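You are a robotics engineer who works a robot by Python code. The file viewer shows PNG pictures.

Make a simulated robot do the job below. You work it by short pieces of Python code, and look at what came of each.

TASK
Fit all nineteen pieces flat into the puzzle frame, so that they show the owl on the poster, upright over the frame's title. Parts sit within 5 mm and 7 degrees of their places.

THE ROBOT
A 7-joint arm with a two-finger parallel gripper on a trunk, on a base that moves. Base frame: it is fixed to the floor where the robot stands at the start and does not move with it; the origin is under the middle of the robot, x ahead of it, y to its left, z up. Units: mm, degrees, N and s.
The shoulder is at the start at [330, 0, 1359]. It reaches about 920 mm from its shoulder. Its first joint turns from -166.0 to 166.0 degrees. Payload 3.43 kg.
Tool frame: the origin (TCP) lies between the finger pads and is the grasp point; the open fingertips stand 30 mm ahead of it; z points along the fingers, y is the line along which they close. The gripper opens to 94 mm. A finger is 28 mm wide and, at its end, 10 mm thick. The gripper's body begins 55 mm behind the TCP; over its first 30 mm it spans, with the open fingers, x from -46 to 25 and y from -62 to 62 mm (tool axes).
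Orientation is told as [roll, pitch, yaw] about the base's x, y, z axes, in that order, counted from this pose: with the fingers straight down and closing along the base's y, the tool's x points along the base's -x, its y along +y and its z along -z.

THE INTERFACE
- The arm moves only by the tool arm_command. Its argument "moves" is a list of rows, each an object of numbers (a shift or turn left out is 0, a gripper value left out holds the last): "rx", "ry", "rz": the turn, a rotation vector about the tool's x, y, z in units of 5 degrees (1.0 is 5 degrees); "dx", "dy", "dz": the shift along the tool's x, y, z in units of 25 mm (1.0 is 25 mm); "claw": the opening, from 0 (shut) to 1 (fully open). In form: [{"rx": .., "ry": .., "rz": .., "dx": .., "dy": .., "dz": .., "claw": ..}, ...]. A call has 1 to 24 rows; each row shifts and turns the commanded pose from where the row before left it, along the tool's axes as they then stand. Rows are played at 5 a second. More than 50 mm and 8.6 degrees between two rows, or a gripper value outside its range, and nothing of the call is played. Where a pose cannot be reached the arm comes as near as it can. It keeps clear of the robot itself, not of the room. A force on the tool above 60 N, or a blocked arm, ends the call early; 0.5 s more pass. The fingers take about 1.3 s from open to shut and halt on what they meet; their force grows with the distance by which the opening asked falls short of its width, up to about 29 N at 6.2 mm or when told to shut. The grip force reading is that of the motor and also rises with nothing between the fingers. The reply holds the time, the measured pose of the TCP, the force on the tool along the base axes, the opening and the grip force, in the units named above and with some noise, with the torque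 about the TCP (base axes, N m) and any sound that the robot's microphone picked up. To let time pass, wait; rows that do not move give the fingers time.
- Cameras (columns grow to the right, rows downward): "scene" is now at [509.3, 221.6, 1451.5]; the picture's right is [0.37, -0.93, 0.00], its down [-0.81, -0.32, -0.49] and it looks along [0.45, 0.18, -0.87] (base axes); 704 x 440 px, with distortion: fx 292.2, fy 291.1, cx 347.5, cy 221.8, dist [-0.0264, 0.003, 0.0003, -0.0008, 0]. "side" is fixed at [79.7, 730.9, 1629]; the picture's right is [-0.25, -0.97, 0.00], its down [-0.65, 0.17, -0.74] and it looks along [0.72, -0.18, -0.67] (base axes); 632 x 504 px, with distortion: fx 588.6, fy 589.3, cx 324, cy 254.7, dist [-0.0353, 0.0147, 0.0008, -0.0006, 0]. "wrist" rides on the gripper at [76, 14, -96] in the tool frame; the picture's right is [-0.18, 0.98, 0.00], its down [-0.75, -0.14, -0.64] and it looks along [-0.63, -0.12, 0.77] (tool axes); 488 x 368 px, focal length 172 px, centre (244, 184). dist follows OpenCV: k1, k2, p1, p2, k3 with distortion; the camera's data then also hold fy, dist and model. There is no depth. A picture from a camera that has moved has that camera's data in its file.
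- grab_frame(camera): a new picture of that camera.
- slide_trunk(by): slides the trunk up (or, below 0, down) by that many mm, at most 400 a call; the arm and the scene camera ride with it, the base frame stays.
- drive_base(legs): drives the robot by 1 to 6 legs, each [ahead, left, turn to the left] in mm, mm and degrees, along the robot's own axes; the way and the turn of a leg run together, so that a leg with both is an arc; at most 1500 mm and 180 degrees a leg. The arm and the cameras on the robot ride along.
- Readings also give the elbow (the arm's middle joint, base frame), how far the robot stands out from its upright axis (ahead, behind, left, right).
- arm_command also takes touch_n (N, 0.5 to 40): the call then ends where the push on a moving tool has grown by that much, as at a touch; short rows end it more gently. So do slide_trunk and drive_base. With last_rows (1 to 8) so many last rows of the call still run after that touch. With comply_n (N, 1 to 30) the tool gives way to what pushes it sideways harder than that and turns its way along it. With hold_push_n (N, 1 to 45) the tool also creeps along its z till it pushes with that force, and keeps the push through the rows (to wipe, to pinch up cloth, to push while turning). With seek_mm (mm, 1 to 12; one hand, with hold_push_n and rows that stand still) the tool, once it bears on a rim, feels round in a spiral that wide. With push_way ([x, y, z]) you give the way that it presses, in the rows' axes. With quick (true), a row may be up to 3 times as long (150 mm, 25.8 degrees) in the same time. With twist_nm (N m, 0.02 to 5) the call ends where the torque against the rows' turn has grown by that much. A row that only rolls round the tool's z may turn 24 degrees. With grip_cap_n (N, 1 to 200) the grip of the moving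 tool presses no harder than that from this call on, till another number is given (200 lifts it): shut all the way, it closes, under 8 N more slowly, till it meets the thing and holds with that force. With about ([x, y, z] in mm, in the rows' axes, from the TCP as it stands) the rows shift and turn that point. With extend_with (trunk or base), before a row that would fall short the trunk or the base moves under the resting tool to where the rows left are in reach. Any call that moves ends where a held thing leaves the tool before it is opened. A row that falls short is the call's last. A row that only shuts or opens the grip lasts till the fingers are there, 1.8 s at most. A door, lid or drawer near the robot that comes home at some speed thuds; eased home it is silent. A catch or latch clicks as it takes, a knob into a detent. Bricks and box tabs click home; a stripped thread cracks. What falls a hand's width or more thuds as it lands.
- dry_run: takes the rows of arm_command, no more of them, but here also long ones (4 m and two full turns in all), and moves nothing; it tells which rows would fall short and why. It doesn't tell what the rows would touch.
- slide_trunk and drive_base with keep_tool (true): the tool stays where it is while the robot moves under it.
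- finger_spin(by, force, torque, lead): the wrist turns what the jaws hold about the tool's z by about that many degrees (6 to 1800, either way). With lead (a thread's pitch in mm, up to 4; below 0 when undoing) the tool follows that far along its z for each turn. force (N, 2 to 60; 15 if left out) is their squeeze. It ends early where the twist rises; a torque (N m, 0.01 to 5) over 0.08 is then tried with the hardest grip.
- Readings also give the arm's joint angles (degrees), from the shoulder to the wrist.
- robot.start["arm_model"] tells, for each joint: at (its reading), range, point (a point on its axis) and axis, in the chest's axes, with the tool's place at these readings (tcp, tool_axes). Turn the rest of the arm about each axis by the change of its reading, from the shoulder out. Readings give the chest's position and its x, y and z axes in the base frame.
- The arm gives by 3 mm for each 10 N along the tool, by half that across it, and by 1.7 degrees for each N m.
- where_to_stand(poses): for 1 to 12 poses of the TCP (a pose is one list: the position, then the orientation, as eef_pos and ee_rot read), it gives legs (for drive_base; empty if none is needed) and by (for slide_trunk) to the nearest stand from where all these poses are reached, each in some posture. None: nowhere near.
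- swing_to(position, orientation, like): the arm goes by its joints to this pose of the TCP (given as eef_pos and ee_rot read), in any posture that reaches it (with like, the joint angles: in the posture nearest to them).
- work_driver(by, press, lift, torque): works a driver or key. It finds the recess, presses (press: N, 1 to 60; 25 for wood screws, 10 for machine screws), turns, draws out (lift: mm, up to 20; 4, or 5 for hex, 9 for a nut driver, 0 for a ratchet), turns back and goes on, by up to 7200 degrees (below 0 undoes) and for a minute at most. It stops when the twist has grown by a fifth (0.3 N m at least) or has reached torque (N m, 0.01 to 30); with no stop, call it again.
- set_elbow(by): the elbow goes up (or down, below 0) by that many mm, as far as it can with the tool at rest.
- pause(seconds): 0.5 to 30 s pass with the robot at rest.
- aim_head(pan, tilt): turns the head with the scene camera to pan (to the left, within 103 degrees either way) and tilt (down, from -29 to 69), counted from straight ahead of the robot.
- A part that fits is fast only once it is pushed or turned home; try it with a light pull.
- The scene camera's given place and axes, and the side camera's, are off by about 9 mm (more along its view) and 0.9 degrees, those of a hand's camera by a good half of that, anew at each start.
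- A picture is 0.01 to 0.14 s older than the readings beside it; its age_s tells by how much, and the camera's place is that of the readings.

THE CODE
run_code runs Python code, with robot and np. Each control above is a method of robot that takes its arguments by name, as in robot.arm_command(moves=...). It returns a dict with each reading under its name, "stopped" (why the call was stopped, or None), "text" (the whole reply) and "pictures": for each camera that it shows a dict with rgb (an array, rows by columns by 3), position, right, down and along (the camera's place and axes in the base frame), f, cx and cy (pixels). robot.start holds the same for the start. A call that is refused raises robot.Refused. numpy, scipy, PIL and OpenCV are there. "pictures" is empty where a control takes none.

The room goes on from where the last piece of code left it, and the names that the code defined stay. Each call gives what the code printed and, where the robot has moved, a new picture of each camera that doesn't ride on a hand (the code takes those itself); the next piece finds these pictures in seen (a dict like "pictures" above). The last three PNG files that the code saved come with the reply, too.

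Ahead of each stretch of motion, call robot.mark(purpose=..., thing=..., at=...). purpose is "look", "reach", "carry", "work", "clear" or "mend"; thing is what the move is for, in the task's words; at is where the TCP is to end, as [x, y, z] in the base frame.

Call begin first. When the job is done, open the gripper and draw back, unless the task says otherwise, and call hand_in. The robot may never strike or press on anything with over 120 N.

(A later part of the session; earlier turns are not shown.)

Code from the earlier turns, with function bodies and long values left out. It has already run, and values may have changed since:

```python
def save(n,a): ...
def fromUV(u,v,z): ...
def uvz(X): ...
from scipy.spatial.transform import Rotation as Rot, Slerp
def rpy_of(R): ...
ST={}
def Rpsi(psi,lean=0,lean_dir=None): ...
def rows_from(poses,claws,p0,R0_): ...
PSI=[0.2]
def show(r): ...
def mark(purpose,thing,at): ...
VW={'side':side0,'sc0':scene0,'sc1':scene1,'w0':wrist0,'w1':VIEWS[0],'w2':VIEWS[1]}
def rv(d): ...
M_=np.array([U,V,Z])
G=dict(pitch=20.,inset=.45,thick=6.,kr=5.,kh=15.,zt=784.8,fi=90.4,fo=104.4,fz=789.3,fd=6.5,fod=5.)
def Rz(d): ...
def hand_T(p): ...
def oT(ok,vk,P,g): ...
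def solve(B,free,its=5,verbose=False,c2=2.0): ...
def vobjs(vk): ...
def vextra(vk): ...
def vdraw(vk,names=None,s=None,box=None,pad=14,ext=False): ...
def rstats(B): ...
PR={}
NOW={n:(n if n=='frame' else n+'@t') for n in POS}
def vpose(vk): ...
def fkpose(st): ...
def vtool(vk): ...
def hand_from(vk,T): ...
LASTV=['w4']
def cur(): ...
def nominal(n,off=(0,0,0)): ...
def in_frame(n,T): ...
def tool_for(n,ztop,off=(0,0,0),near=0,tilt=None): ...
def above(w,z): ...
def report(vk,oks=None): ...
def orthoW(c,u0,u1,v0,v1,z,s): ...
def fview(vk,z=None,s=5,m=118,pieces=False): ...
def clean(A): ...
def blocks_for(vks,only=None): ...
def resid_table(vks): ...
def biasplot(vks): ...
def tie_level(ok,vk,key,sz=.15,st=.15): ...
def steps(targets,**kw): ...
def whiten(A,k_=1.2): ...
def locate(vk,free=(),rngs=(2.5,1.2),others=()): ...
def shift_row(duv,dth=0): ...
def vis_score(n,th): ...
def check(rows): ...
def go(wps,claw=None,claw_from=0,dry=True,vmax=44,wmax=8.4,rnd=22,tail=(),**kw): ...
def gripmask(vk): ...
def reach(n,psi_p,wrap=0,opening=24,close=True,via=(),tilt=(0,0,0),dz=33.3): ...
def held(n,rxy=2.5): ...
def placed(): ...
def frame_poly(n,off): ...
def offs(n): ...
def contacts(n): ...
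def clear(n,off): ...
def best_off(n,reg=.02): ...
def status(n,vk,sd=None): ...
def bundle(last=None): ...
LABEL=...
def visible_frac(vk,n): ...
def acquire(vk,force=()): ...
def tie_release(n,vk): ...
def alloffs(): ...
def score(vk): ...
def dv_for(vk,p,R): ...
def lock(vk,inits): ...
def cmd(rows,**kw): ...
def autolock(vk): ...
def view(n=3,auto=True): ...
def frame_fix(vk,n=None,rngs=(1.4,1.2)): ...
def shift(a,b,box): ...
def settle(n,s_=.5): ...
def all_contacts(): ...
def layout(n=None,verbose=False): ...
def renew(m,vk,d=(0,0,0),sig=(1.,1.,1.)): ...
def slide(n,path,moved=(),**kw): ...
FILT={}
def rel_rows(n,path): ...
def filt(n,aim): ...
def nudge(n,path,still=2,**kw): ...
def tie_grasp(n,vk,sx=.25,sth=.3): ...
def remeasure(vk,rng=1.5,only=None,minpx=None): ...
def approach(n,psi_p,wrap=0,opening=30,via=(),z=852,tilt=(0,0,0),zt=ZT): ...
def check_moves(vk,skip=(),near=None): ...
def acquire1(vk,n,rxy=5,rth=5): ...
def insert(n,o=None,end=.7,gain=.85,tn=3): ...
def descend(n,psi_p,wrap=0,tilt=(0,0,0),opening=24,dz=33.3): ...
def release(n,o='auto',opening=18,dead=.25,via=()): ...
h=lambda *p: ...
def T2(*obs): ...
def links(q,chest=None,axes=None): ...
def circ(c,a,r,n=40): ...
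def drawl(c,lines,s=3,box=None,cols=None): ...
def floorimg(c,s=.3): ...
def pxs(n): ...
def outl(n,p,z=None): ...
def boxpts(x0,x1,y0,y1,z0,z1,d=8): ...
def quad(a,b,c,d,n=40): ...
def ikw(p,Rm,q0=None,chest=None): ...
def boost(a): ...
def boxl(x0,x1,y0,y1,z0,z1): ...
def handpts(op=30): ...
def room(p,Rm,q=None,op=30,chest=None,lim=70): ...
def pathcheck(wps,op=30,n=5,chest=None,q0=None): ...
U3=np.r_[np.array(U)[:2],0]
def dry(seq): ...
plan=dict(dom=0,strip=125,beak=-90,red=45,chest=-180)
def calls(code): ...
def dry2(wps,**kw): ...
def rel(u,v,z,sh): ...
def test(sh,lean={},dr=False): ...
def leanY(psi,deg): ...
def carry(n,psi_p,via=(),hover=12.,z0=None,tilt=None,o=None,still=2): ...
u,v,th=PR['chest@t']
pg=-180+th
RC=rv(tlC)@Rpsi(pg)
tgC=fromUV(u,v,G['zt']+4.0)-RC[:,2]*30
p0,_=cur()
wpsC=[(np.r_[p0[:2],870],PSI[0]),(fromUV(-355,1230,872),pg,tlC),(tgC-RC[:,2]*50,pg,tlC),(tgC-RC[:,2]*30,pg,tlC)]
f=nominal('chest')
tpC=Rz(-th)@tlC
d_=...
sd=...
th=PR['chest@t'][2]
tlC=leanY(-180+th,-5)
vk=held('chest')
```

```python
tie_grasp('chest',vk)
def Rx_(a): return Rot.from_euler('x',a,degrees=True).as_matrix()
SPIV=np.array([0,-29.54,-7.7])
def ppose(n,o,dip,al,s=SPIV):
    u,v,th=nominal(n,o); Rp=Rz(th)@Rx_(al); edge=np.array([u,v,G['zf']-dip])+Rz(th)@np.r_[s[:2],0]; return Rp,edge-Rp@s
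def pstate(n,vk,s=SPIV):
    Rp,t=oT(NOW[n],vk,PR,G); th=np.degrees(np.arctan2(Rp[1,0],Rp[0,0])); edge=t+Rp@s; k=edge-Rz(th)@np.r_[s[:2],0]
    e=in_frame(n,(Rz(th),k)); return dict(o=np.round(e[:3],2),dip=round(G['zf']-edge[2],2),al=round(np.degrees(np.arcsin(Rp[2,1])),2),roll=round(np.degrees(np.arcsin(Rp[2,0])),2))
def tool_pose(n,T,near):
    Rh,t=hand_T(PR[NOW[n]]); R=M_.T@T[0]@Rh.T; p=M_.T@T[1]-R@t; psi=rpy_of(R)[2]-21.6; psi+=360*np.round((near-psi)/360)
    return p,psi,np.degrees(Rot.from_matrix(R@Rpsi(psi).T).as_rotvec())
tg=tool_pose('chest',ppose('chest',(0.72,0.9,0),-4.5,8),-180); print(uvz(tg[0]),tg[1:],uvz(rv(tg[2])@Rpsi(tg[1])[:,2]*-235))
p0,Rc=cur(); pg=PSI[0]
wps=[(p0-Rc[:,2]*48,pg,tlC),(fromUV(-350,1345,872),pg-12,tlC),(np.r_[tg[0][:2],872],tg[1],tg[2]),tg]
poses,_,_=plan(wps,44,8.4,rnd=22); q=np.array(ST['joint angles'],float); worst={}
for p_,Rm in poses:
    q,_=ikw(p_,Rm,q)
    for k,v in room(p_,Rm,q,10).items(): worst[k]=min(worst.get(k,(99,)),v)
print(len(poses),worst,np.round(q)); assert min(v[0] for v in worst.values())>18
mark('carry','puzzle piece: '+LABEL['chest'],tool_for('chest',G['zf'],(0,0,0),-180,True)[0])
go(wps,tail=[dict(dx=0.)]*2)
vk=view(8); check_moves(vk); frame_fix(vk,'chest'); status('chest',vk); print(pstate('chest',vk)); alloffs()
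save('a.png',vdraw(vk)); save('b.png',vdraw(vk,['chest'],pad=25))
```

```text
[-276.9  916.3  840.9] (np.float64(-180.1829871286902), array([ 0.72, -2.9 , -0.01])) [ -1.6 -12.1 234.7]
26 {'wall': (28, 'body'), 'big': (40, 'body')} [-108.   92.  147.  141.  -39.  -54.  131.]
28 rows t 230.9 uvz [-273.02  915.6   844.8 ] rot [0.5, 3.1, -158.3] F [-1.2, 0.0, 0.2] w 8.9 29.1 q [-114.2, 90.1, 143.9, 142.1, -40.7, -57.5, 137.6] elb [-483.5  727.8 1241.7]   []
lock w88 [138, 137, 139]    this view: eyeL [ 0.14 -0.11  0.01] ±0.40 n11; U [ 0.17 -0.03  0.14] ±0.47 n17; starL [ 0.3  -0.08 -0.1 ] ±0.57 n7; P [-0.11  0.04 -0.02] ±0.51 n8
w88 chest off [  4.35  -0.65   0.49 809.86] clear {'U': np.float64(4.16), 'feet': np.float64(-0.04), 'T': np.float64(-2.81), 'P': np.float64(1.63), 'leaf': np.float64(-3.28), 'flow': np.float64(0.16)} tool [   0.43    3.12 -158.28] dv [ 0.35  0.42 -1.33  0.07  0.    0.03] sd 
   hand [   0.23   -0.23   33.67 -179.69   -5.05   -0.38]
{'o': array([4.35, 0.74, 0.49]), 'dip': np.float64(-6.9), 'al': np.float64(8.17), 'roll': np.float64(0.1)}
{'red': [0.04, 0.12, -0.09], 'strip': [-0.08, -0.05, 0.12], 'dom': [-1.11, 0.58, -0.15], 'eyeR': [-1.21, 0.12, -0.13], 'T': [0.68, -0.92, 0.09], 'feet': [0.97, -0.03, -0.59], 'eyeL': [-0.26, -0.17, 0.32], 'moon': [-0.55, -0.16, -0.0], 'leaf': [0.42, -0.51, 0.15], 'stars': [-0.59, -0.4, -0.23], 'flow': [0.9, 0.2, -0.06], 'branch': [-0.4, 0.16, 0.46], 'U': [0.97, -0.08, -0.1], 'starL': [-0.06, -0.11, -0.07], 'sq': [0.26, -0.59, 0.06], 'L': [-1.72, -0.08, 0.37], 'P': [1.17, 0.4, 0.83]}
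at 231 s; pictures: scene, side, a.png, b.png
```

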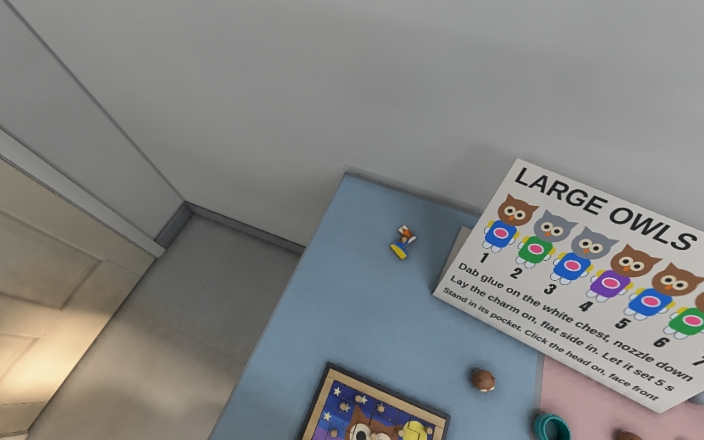

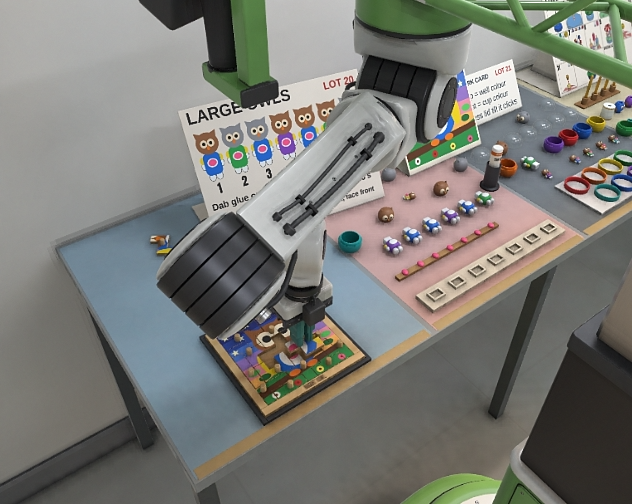

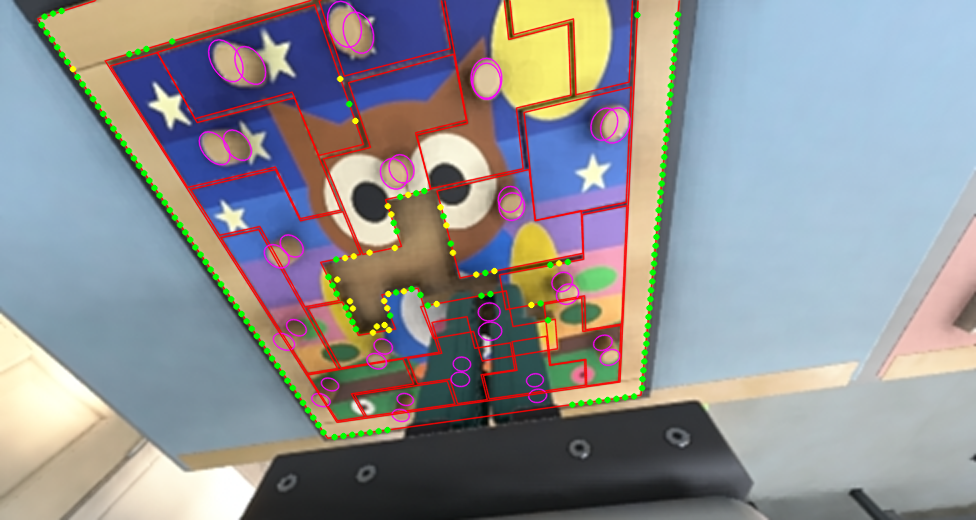

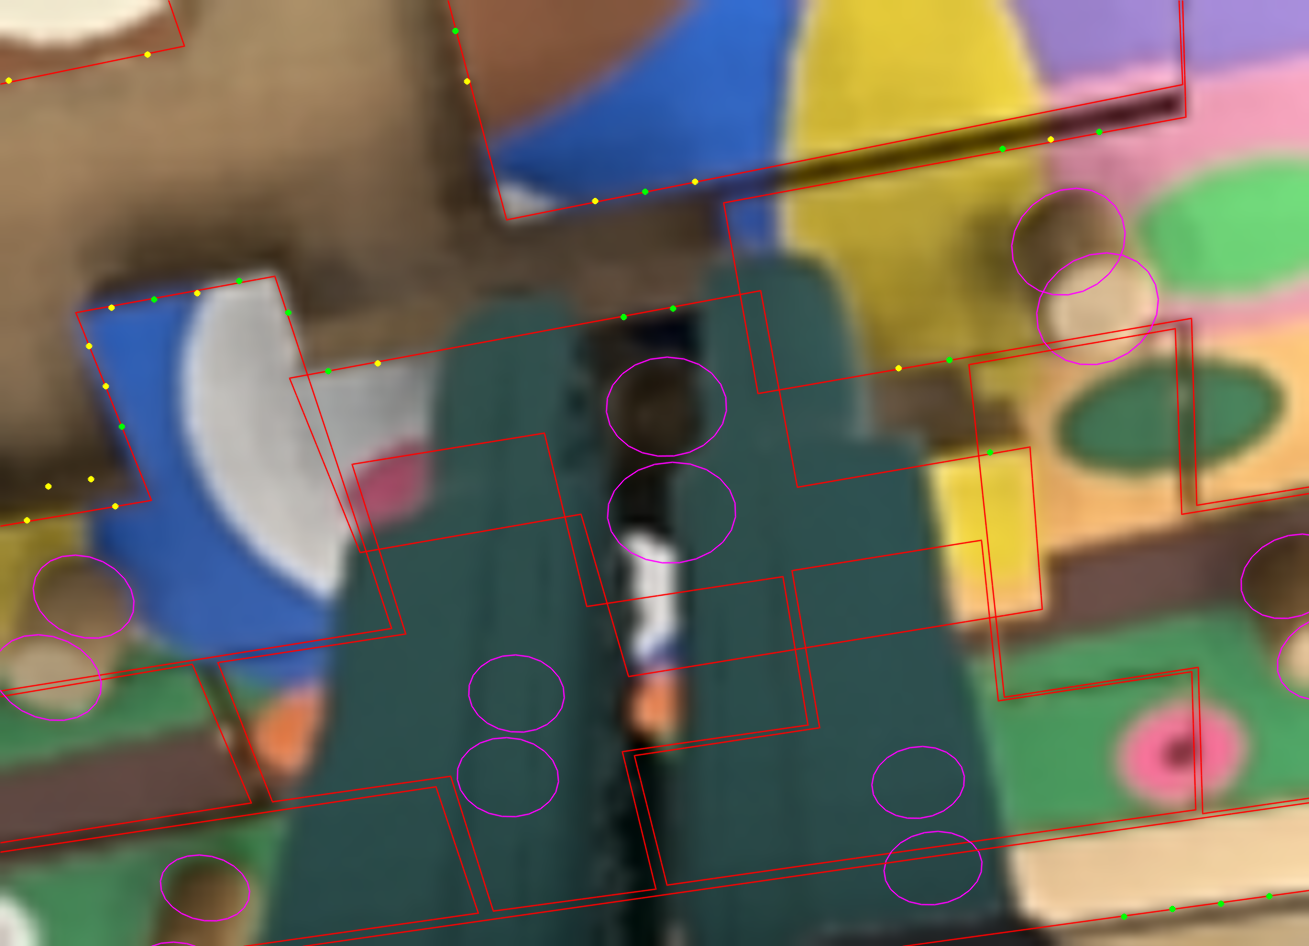

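```python
def pmove(n,path,still=2,s=SPIV,skip=(),base=None,**kw):
    vk=LASTV[0]; R0p,t0=oT(NOW[n],vk,PR,G) if base is None else base; p0,Rc=cur(); poses=[]; st0=pstate(n,vk,s)
    for o,dip,al in path:
        Rp,t=ppose(n,o,dip,al,s); dR=M_.T@(Rp@R0p.T)@M_
        poses.append((M_.T@t+dR@(p0-M_.T@t0),dR@Rc))
    r=cmd(rows_from(poses,[None]*len(poses),p0,Rc)+[dict(dx=0.)]*still,**kw); show(r); print(r.get('mean force'))
    vk=view(8,False); VW[vk]['skip']=[NOW[m] for m in skip]; autolock(vk); check_moves(vk,skip); frame_fix(vk,n); print(st0,'->',pstate(n,vk,s),'wanted',path[-1],PR[NOW[n]])
    return vk
vk=pmove('chest',[((2.2,0.85,0.2),-4.5,8),((0.75,0.9,0),-2.0,8)])
save('b.png',vdraw(vk,['chest'],pad=25))
```

```text
t 231.7 uvz [-277.4   917.02  839.  ] rot [0.8, 2.6, -158.8] F [0.6, 0.7, 0.2] w 8.9 29.0 q [-113.2, 90.1, 144.4, 140.5, -41.5, -56.4, 138.5] elb [-484.5  733.9 1239.9]   []
[-0.38, -0.34, -0.49]
lock w89 [139, 139, 140]    this view: eyeL [ 0.17 -0.08 -0.13] ±0.39 n11; U [-0.08  0.01 -0.08] ±0.41 n15; starL [ 0.29 -0.04  0.01] ±0.58 n7; P [-0.16  0.14 -0.27] ±0.51 n9
{'o': array([4.35, 0.74, 0.49]), 'dip': np.float64(-6.9), 'al': np.float64(8.17), 'roll': np.float64(0.1)} -> {'o': array([ 0.23,  1.58, -0.  ]), 'dip': np.float64(-1.45), 'al': np.float64(7.74), 'roll': np.float64(0.41)} wanted ((0.75, 0.9, 0), -2.0, 8) [   0.23   -0.23   33.68 -179.68   -5.07   -0.39]
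at 232 s; pictures: scene, side, b.png
```

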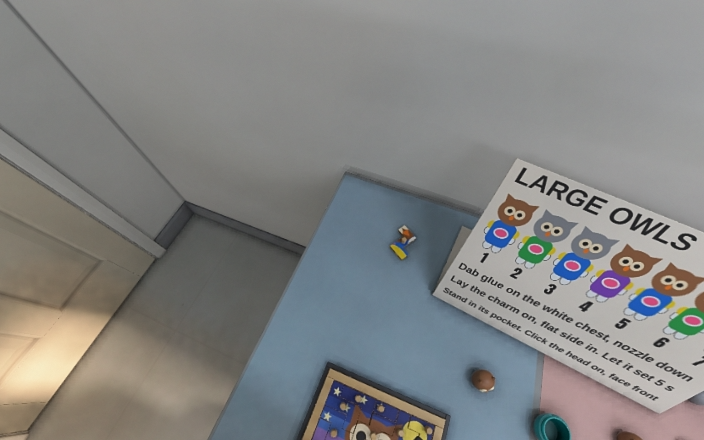

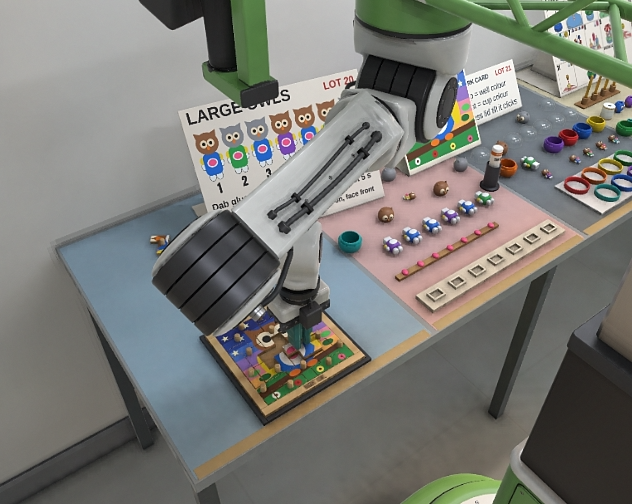

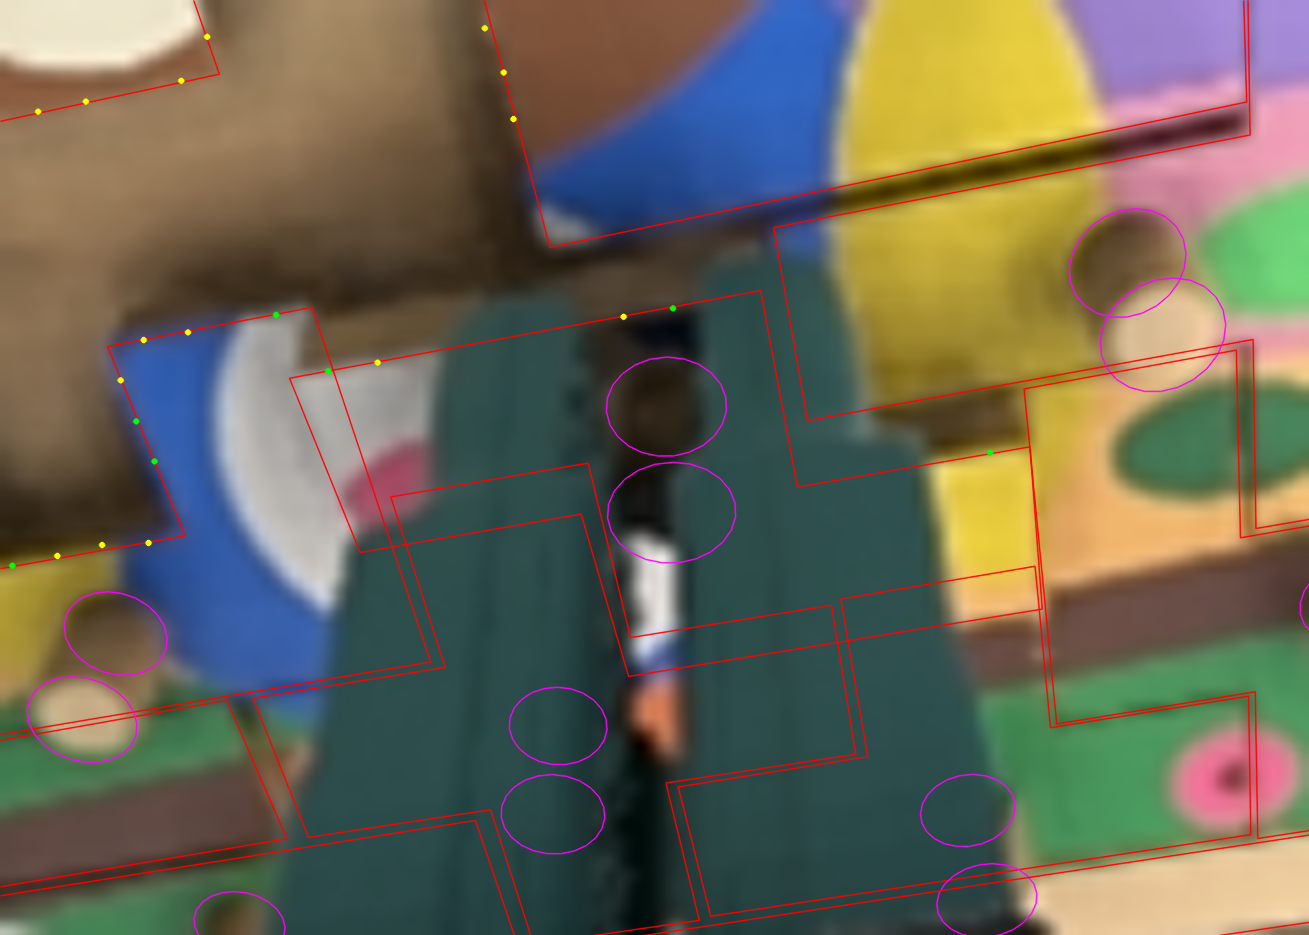

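```python
vk=pmove('chest',[((0.7,1.0,0),-1.3,8),((0.75,0.7,0),0.2,8),((0.75,0.5,0),1.5,8),((0.75,-0.5,0),1.6,8),((0.75,-1.55,0),1.7,8)],skip=['flow','feet','red'],touch_n=4)
save('b.png',vdraw(vk,['chest'],pad=25))
```

```text
t 233.3 uvz [-276.24  913.97  836.8 ] rot [0.0, 3.0, -158.9] F [1.2, 0.3, 0.6] w 8.9 29.3 q [-114.0, 89.6, 145.1, 141.0, -39.4, -57.0, 137.9] elb [-484.5  725.8 1234.5]   []
[1.94, 0.92, 0.87]
lock w90 [138, 136, 137]    this view: eyeL [ 0.01 -0.18  0.07] ±0.39 n12; U [0.09 0.04 0.15] ±0.42 n16; starL [ 0.26 -0.13 -0.31] ±0.57 n8; P [-0.1   0.05  0.03] ±0.55 n11
{'o': array([ 0.23,  1.58, -0.  ]), 'dip': np.float64(-1.45), 'al': np.float64(7.74), 'roll': np.float64(0.41)} -> {'o': array([ 0.75, -1.07,  0.03]), 'dip': np.float64(1.23), 'al': np.float64(8.19), 'roll': np.float64(-0.34)} wanted ((0.75, -1.55, 0), 1.7, 8) [   0.23   -0.23   33.68 -179.67   -5.08   -0.4 ]
at 233 s; pictures: scene, side, b.png
```

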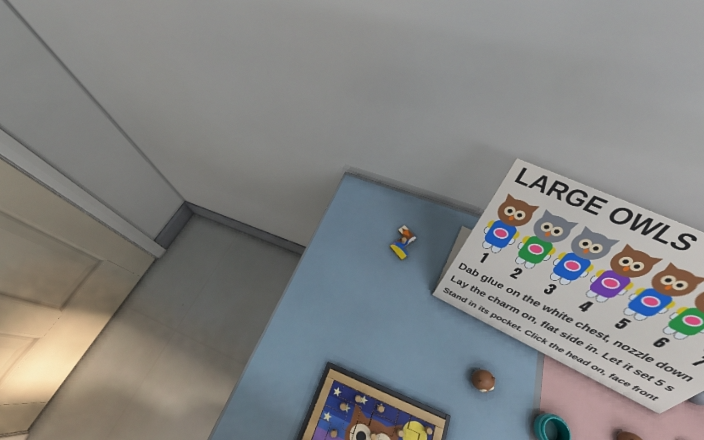

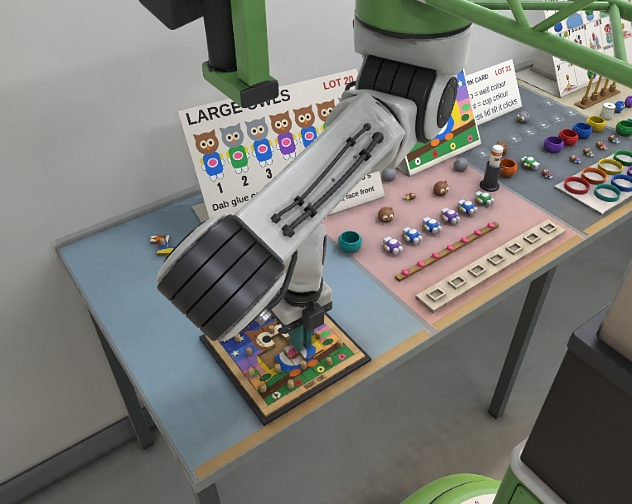

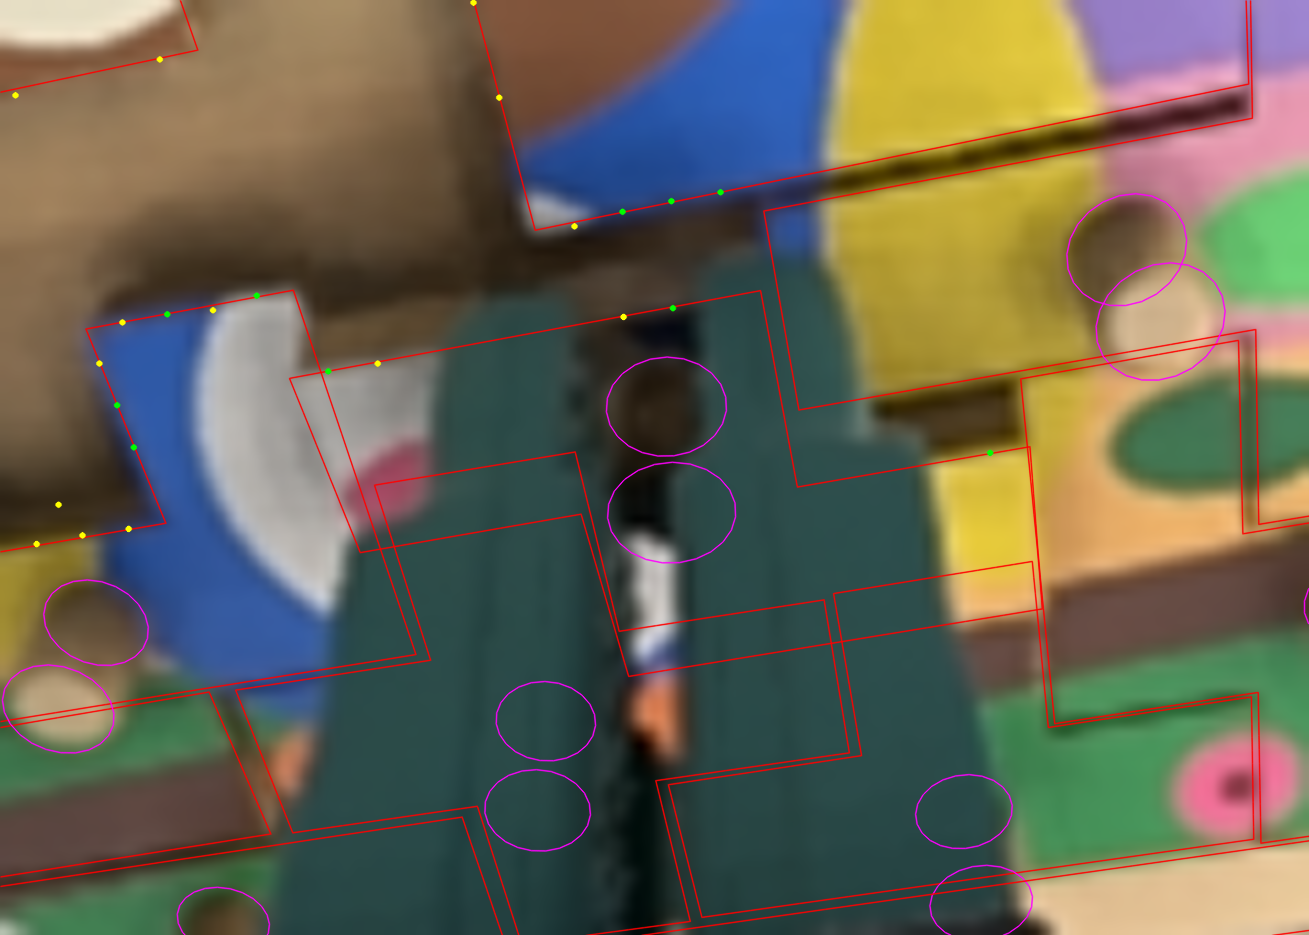

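```python
for m,d in dict(flow=(0,-.95,0),feet=(0,-.6,.3)).items(): renew(m,vk,d)
vk=pmove('chest',[((0.78,-0.85,0),2.4,8),((0.78,-0.7,0),3.8,7.5),((0.78,-0.6,0),5.2,6.2),((0.78,-0.62,0),6.2,4.2),((0.78,-0.7,0),6.7,2),((0.78,-0.75,0),7.0,0)],skip=['flow','feet','red'],touch_n=5)
status('chest',vk)
save('b.png',vdraw(vk,['chest'],pad=25))
```

```text
t 235.1 uvz [-276.71  920.94  824.7 ] rot [0.5, -4.8, -158.8] F [0.6, 0.4, 0.6] w 8.9 28.8 q [-107.1, 87.3, 143.6, 136.4, -48.4, -62.0, 138.2] elb [-492.8  769.2 1220.1]   []
[-0.21, 0.08, 0.34]
lock w91 [135, 134, 133]    this view: eyeL [-0.04  0.05  0.21] ±0.29 n21; U [ 0.09  0.1  -0.03] ±0.42 n16; starL [0.15 0.14 0.05] ±0.59 n8; L [-0.2  -0.    0.42] ±0.70 n12
{'o': array([ 0.75, -1.07,  0.03]), 'dip': np.float64(1.23), 'al': np.float64(8.19), 'roll': np.float64(-0.34)} -> {'o': array([ 1.18, -0.44,  0.09]), 'dip': np.float64(6.82), 'al': np.float64(0.11), 'roll': np.float64(0.29)} wanted ((0.78, -0.75, 0), 7.0, 0) [   0.23   -0.23   33.68 -179.67   -5.08   -0.4 ]
w91 chest off [  1.14  -0.46   0.09 792.08] clear {'U': np.float64(1.02), 'feet': np.float64(0.97), 'T': np.float64(0.39), 'P': np.float64(1.37), 'leaf': np.float64(0.11), 'flow': np.float64(1.22)} tool [   0.69   -4.96 -158.73] dv [ 0.12 -0.06  0.95 -0.23  0.09  0.08] sd 
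   hand [   0.23   -0.23   33.68 -179.67   -5.08   -0.4 ]
at 235 s; pictures: scene, side, b.png
```

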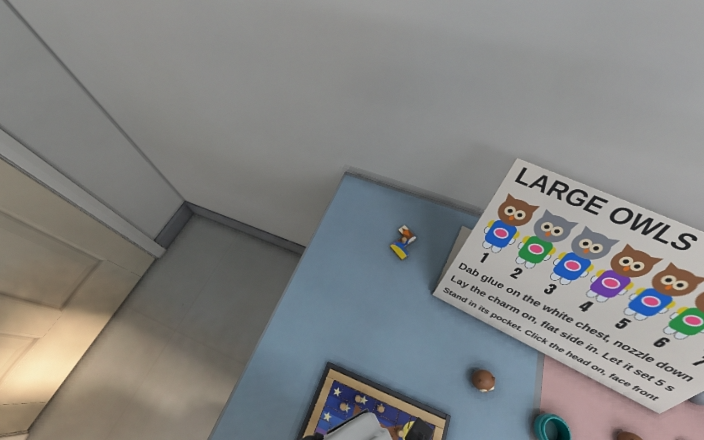

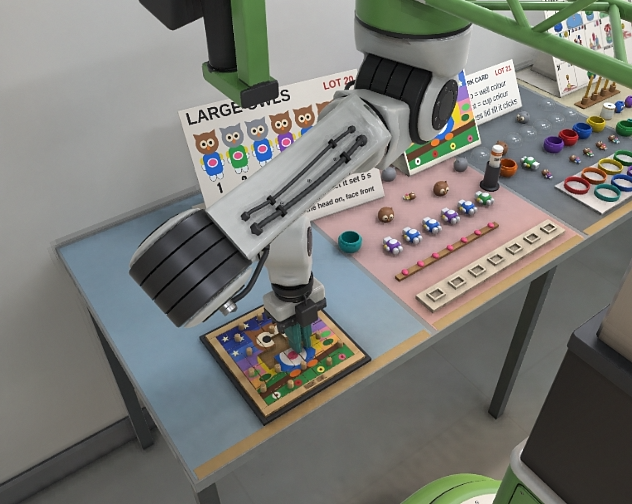

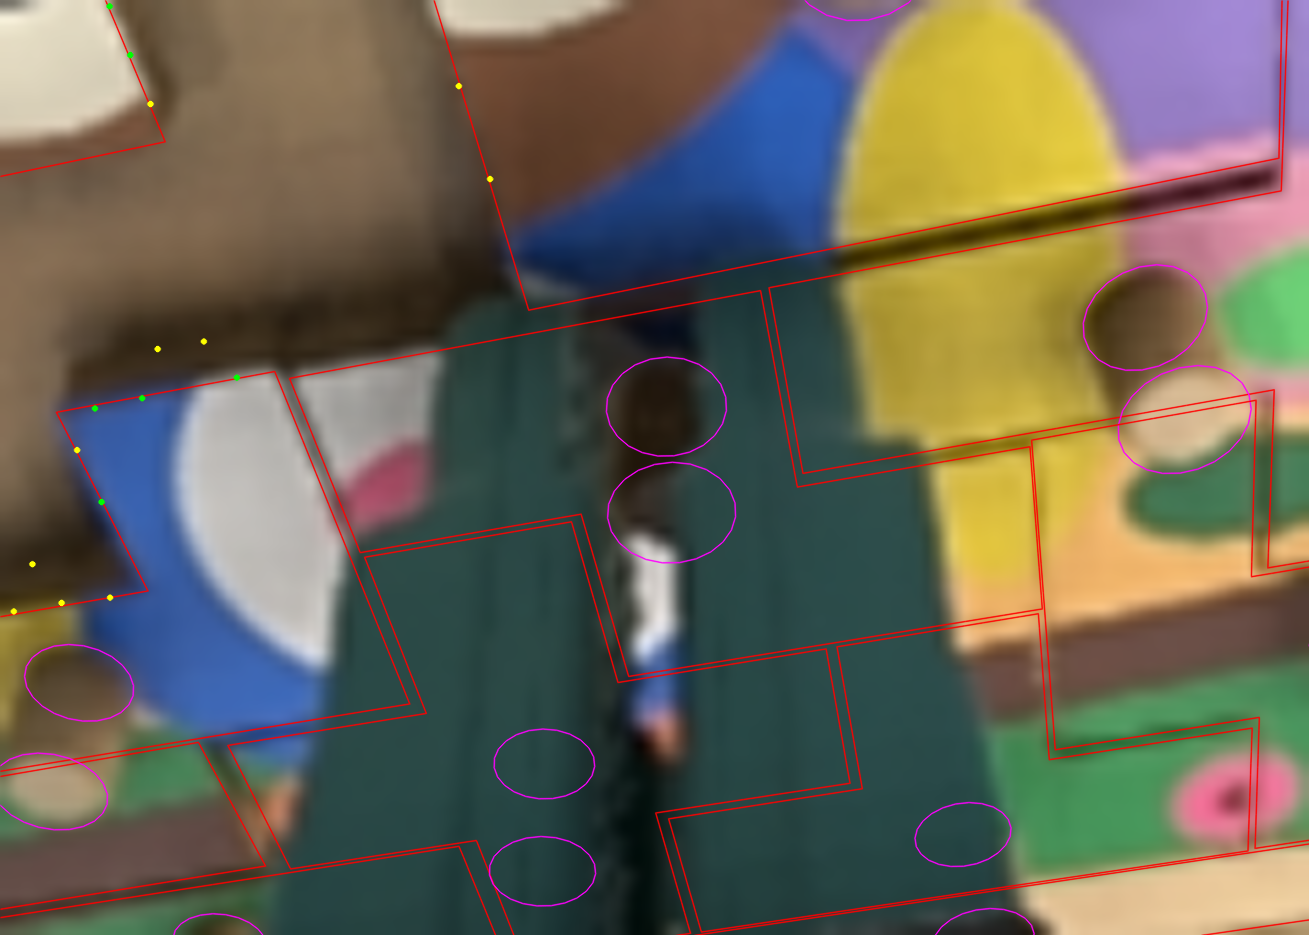

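```python
FILT.pop('chest',None)
vk=release('chest',o=(1.0,-0.55,0.05))
save('a.png',fview(vk))
u,v,th=PR['beak@t']; pg=-90+th; p0,_=cur()
qq=pathcheck([(np.r_[p0[:2],870],PSI[0]),(fromUV(u,v,870),pg),(fromUV(u,v,819),pg)],n=4)
print(dry2([(np.r_[p0[:2],870],PSI[0]),(fromUV(u,v,870),pg),(fromUV(u,v,819),pg),(fromUV(u,v,870),pg),(fromUV(*nominal('beak')[:2],870),-90),(fromUV(*nominal('beak')[:2],824),-90)])['text'])
```

```text
t 236.2 uvz [-276.81  920.97  824.3 ] rot [0.5, -4.8, -158.8] F [-1.0, 0.0, -0.6] w 17.8 0.1 q [-107.1, 87.2, 143.6, 136.4, -48.3, -61.9, 138.2] elb [-492.8  769.2 1220.1]   []
lock w92 [141, 141, 142]    this view: eyeL [-0.01 -0.04  0.22] ±0.41 n17; U [0.16 0.06 0.06] ±0.38 n16; starL [ 0.05 -0.11  0.36] ±0.58 n9; L [-0.18 -0.    0.41] ±0.70 n9; P [-0.04 -0.   -0.08] ±0.70 n7
w92 chest off [  0.97  -0.45   0.08 791.14] clear {'U': np.float64(0.85), 'feet': np.float64(0.79), 'T': np.float64(0.39), 'P': np.float64(1.36), 'leaf': np.float64(0.28), 'flow': np.float64(1.23)} tool [   0.64   -4.91 -158.74] dv [ 0.04 -0.03  0.77 -0.17  0.05  0.07] sd 
   by hand pose [  0.97  -0.45   0.08 791.49] aimed (1.0, -0.55, 0.05)
{'red': [0.04, 0.12, -0.09], 'chest': [0.97, -0.45, 0.08], 'strip': [-0.08, -0.05, 0.12], 'dom': [-1.11, 0.04, -0.09], 'eyeR': [-1.21, 0.12, -0.13], 'T': [0.68, -0.92, 0.09], 'feet': [0.97, -0.63, -0.29], 'eyeL': [-0.26, -0.18, 0.32], 'moon': [-0.57, -0.16, 0.09], 'leaf': [0.42, -0.51, 0.15], 'stars': [-0.73, -0.54, 0.13], 'flow': [0.9, -0.75, -0.06], 'branch': [-0.4, 0.16, 0.46], 'U': [0.98, -0.07, -0.1], 'starL': [-0.05, -0.11, -0.07], 'sq': [0.26, -0.54, 0.07], 'L': [-1.73, -0.09, 0.4], 'P': [1.1, 0.4, 0.83]}
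[-296. 1023.  870.] -143 [-106   82  124  133  -60  -72  109] 0.0 {}
[-315. 1126.  870.] -106 [-97  73 111 118 -65 -80  79] 0.0 {}
[-334. 1228.  870.] -69 [-84  68 100 100 -66 -85  50] 0.0 {'big': (62, 'body')}
[-353. 1330.  870.] -33 [-69  66  90  78 -66 -85  23] 0.0 {'big': (49, 'body')}
[-353. 1330.  857.] -33 [-69  65  90  77 -66 -84  23] 0.0 {'big': (49, 'body')}
[-353. 1330.  844.] -33 [-69  64  91  76 -65 -83  24] 0.0 {'big': (49, 'body')}
[-353. 1330.  832.] -33 [-69  63  91  74 -64 -82  24] 0.0 {'big': (49, 'body')}
[-353. 1330.  819.] -33 [-68  62  92  73 -64 -81  25] 0.0 {'big': (49, 'body')}
every row is in reach
at 236 s; pictures: scene, side, a.png
```

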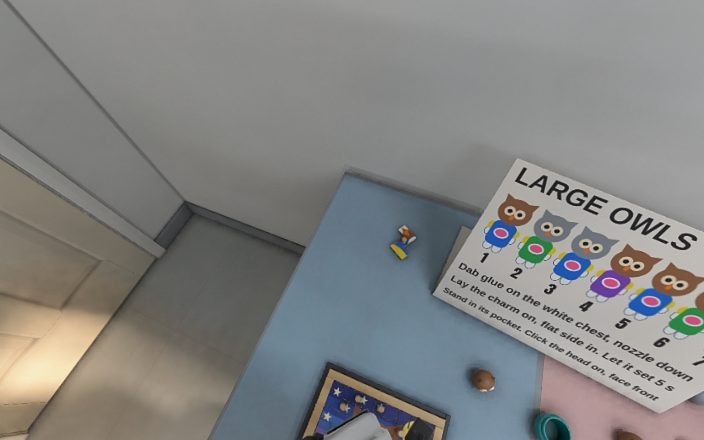

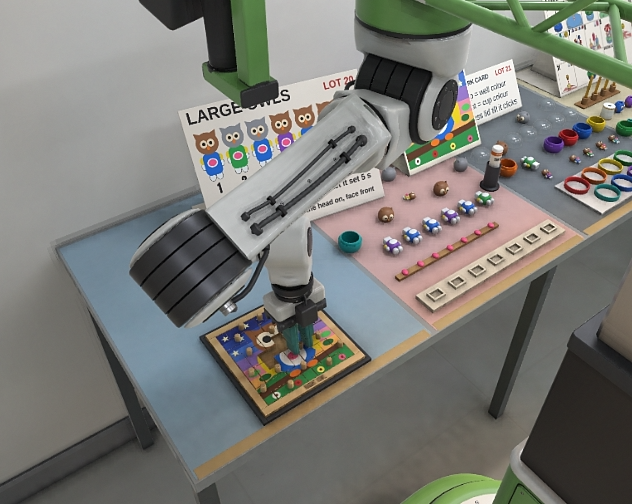

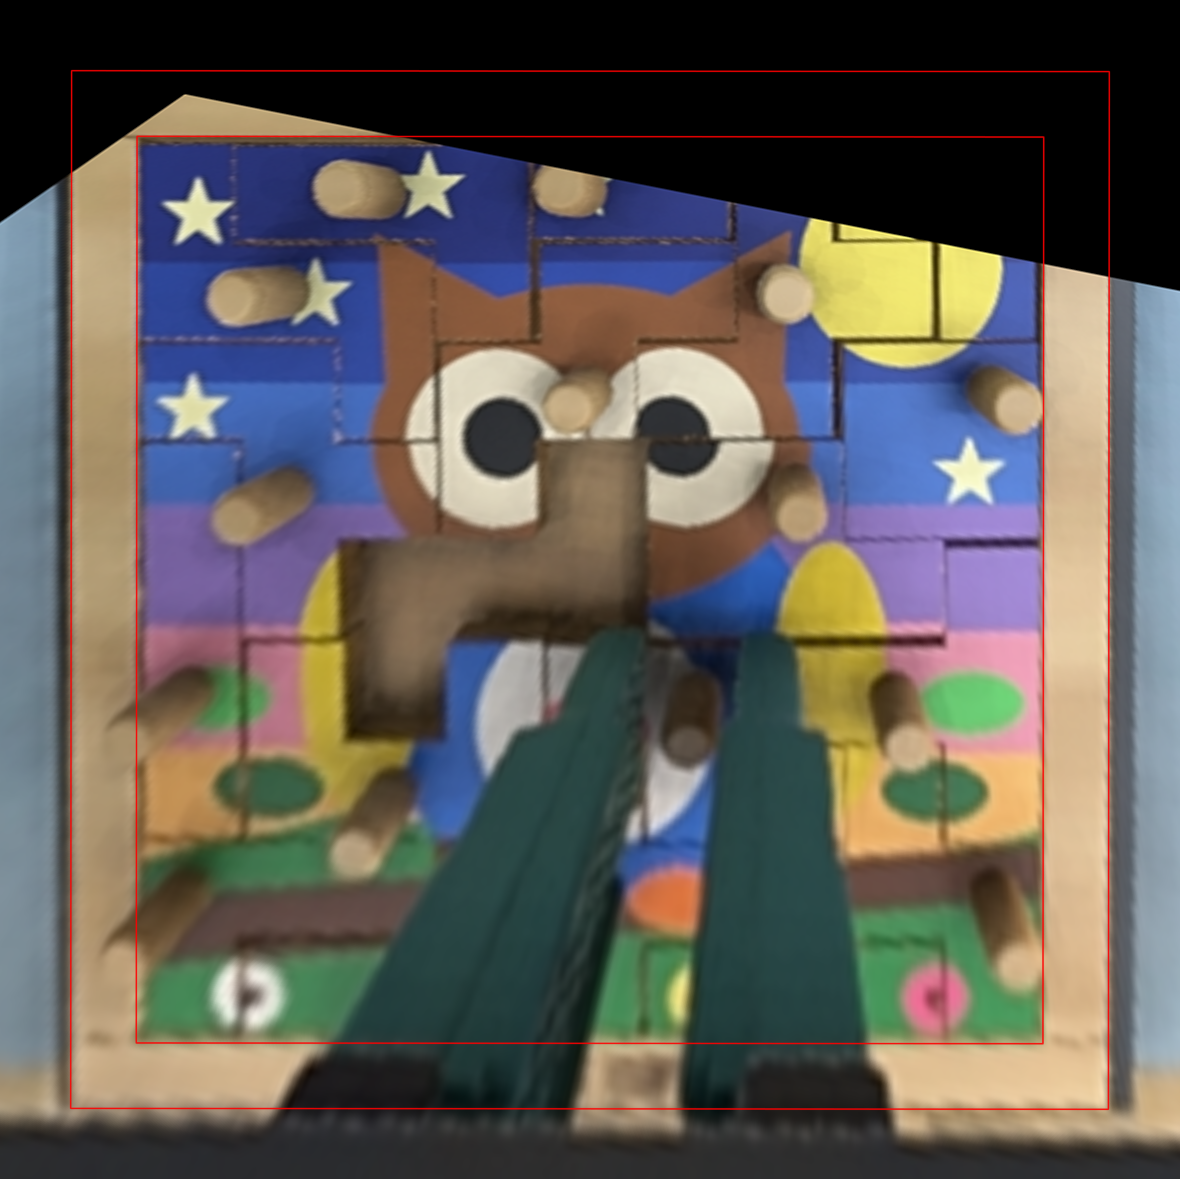

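```python
reach('beak',-90)
vk=held('beak')
save('a.png',vdraw(vk,['beak'],pad=30))
```

```text
24 rows t 242.0 uvz [-352.46 1328.87  817.7 ] rot [0.0, 0.4, -11.3] F [-1.0, 0.1, 2.0] w 9.0 28.9 q [-68.5, 58.0, 86.1, 73.5, -58.0, -84.9, 27.4] elb [-417.  1012.4 1073.9]   []
lock w93 [0, 0, 0] w93 expected [-1.    1.43 31.49 90.34  0.41  0.01] coarse [-1.42  0.02 31.62 87.34] 
in hand [-0.16 -0.3  31.49 89.52  0.43  0.07] sd [0.19 0.1  0.35 0.17 0.24 0.24] dv [ 0.    0.   -0.13 -0.01  0.01 -0.  ]
w93 beak@h 0:n3 +0.06±0.07 w-3 | 1:n2 -0.07±0.07 w-4 | 4:n3 +0.08±0.10 w-1 | 5:n1 -0.04±0.00 w4 | 6:n3 -0.21±0.27 w0 | 7:n10 -0.01±0.08 w3
at 242 s; pictures: scene, side, a.png
```

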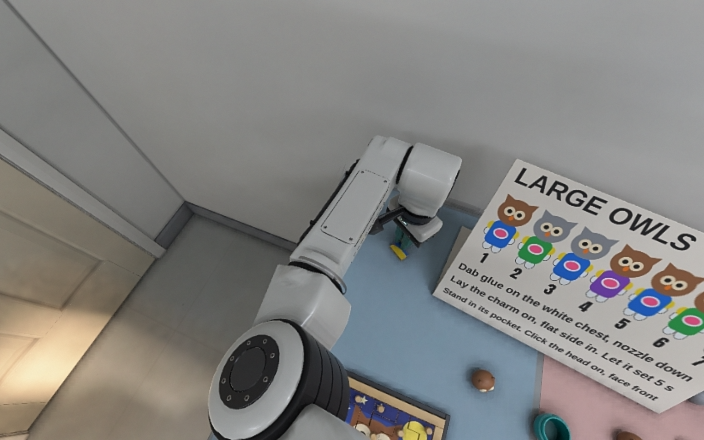

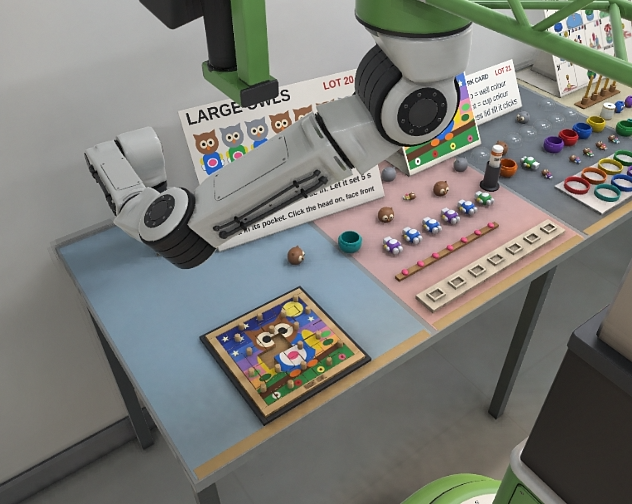

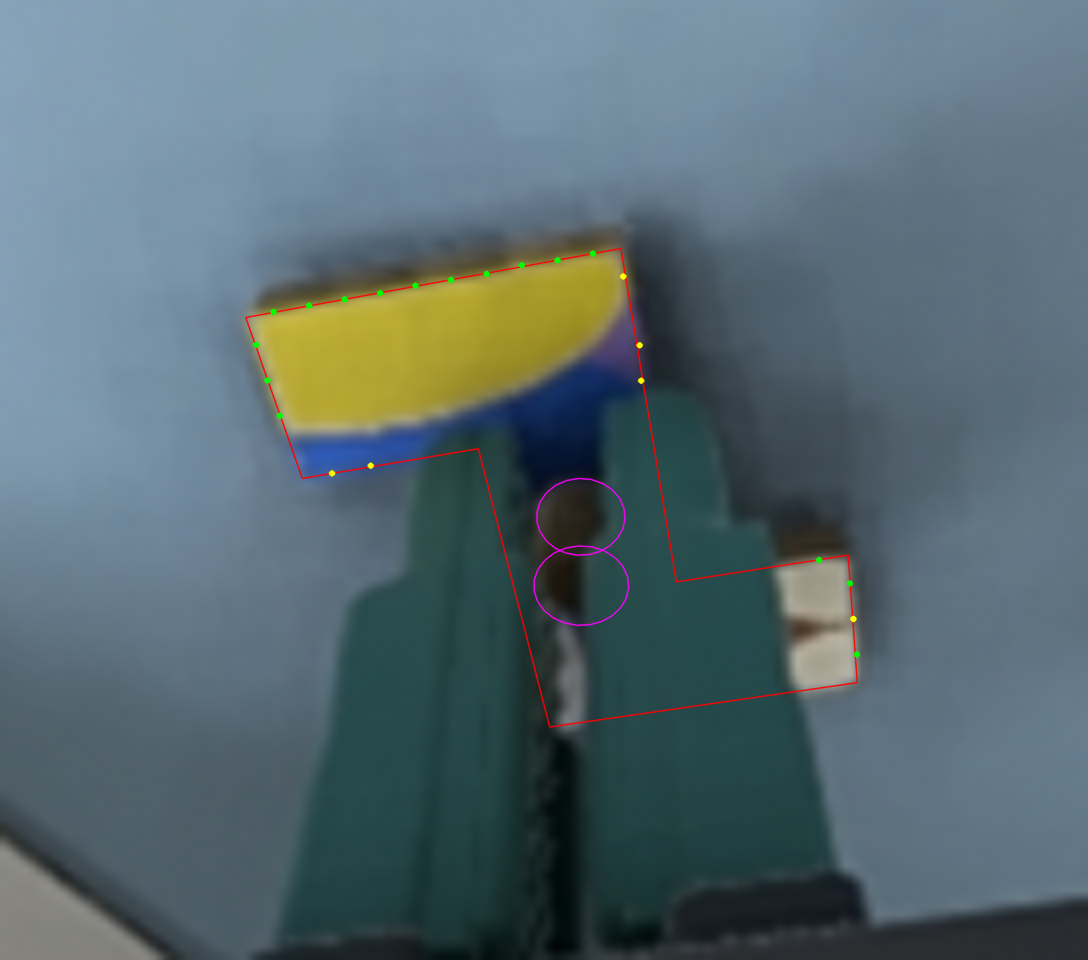

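```python
vk=carry('beak',-90,tilt=True,hover=13)
save('a.png',vdraw(vk))
```

```text
aim [ 0.81 -0.18  0.06] {'P': np.float64(1.11), 'eyeL': np.float64(0.77), 'chest': np.float64(1.23), 'U': np.float64(0.71), 'starL': np.float64(0.97)}
16 rows t 245.5 uvz [-315.34  937.74  835.9 ] rot [0.0, 0.4, -67.9] F [0.8, 0.7, 0.1] w 9.0 29.5 q [-129.3, 78.2, 130.7, 134.1, -51.2, -71.5, 73.7] elb [-430.2  657.1 1166.6]   []
lock w94 [115, 115, 109]    this view: 
w94 beak off [  2.35   0.33   0.4  803.46] clear {'P': np.float64(-0.26), 'eyeL': np.float64(0.26), 'chest': np.float64(1.81), 'U': np.float64(-0.63), 'starL': np.float64(0.53)} tool [ -0.09   0.32 -67.59] dv [ 1.67  0.58 -0.95 -0.11  0.05  0.31] sd 
   hand [-0.2  -0.3  31.49 89.54  0.44  0.07]
at 246 s; pictures: scene, side, a.png
```

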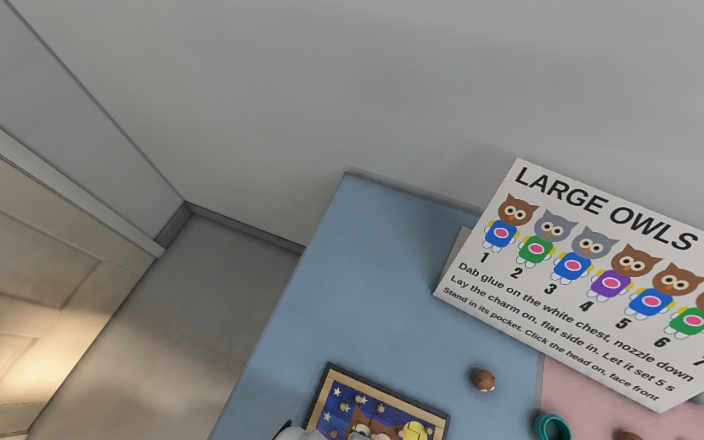

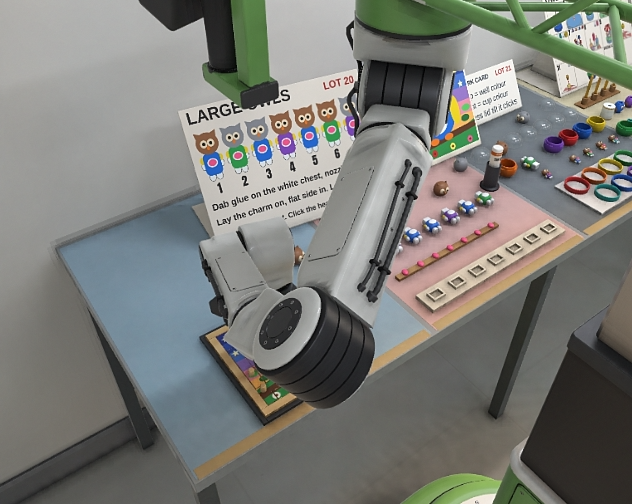

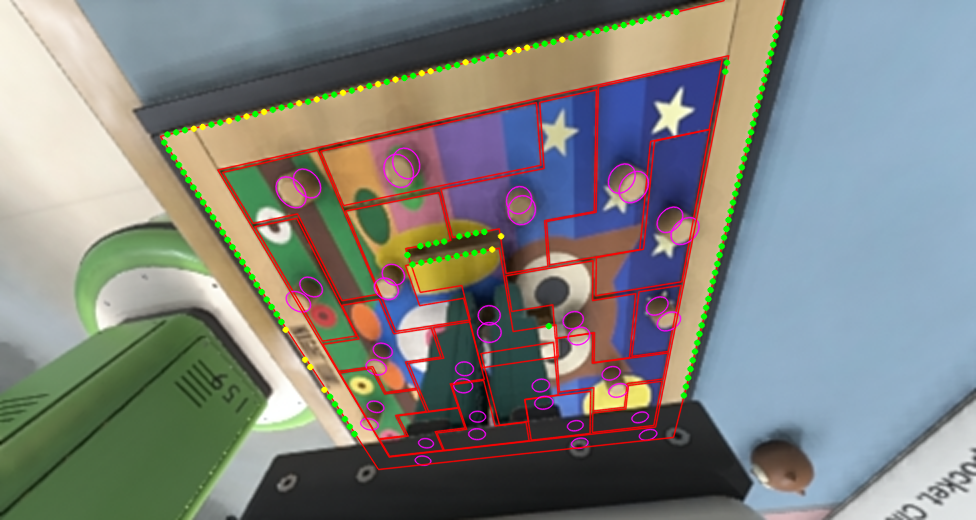

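```python
r=insert('beak',o=(0.93,-0.14,0.05),gain=.85)
save('a.png',vdraw(LASTV[0],['beak'],pad=25))
```

```text
aim [ 0.93 -0.14  0.05] {'P': np.float64(0.98), 'eyeL': np.float64(0.72), 'chest': np.float64(1.27), 'U': np.float64(0.82), 'starL': np.float64(0.93)}
t 247.7 uvz [-317.87  939.49  823.1 ] rot [0.0, 0.4, -67.8] F [-0.2, -0.2, 0.6] w 9.0 28.9 q [-128.9, 77.3, 131.8, 132.3, -50.1, -70.5, 74.1] elb [-429.   653.9 1160.8]   []
lock w95 [108, 108, 108]    this view: 
w95 beak off [  0.32   0.99   0.07 791.62] clear {'P': np.float64(1.6), 'eyeL': np.float64(-0.4), 'chest': np.float64(2.4), 'U': np.float64(0.23), 'starL': np.float64(-0.2)} tool [ -0.09   0.33 -67.92] dv [ 0.84 -0.3   0.01 -0.1   0.05 -0.12] sd 
   hand [-0.2  -0.3  31.49 89.54  0.44  0.07]
   cmd [ -1.2   -0.4   -0.35 -11.62] err [-0.82  1.06  0.02 -0.22] dq [ 0.4 -0.9  1.1 -1.8  1.1  1.   0.4]
at 248 s; pictures: scene, side, a.png
```

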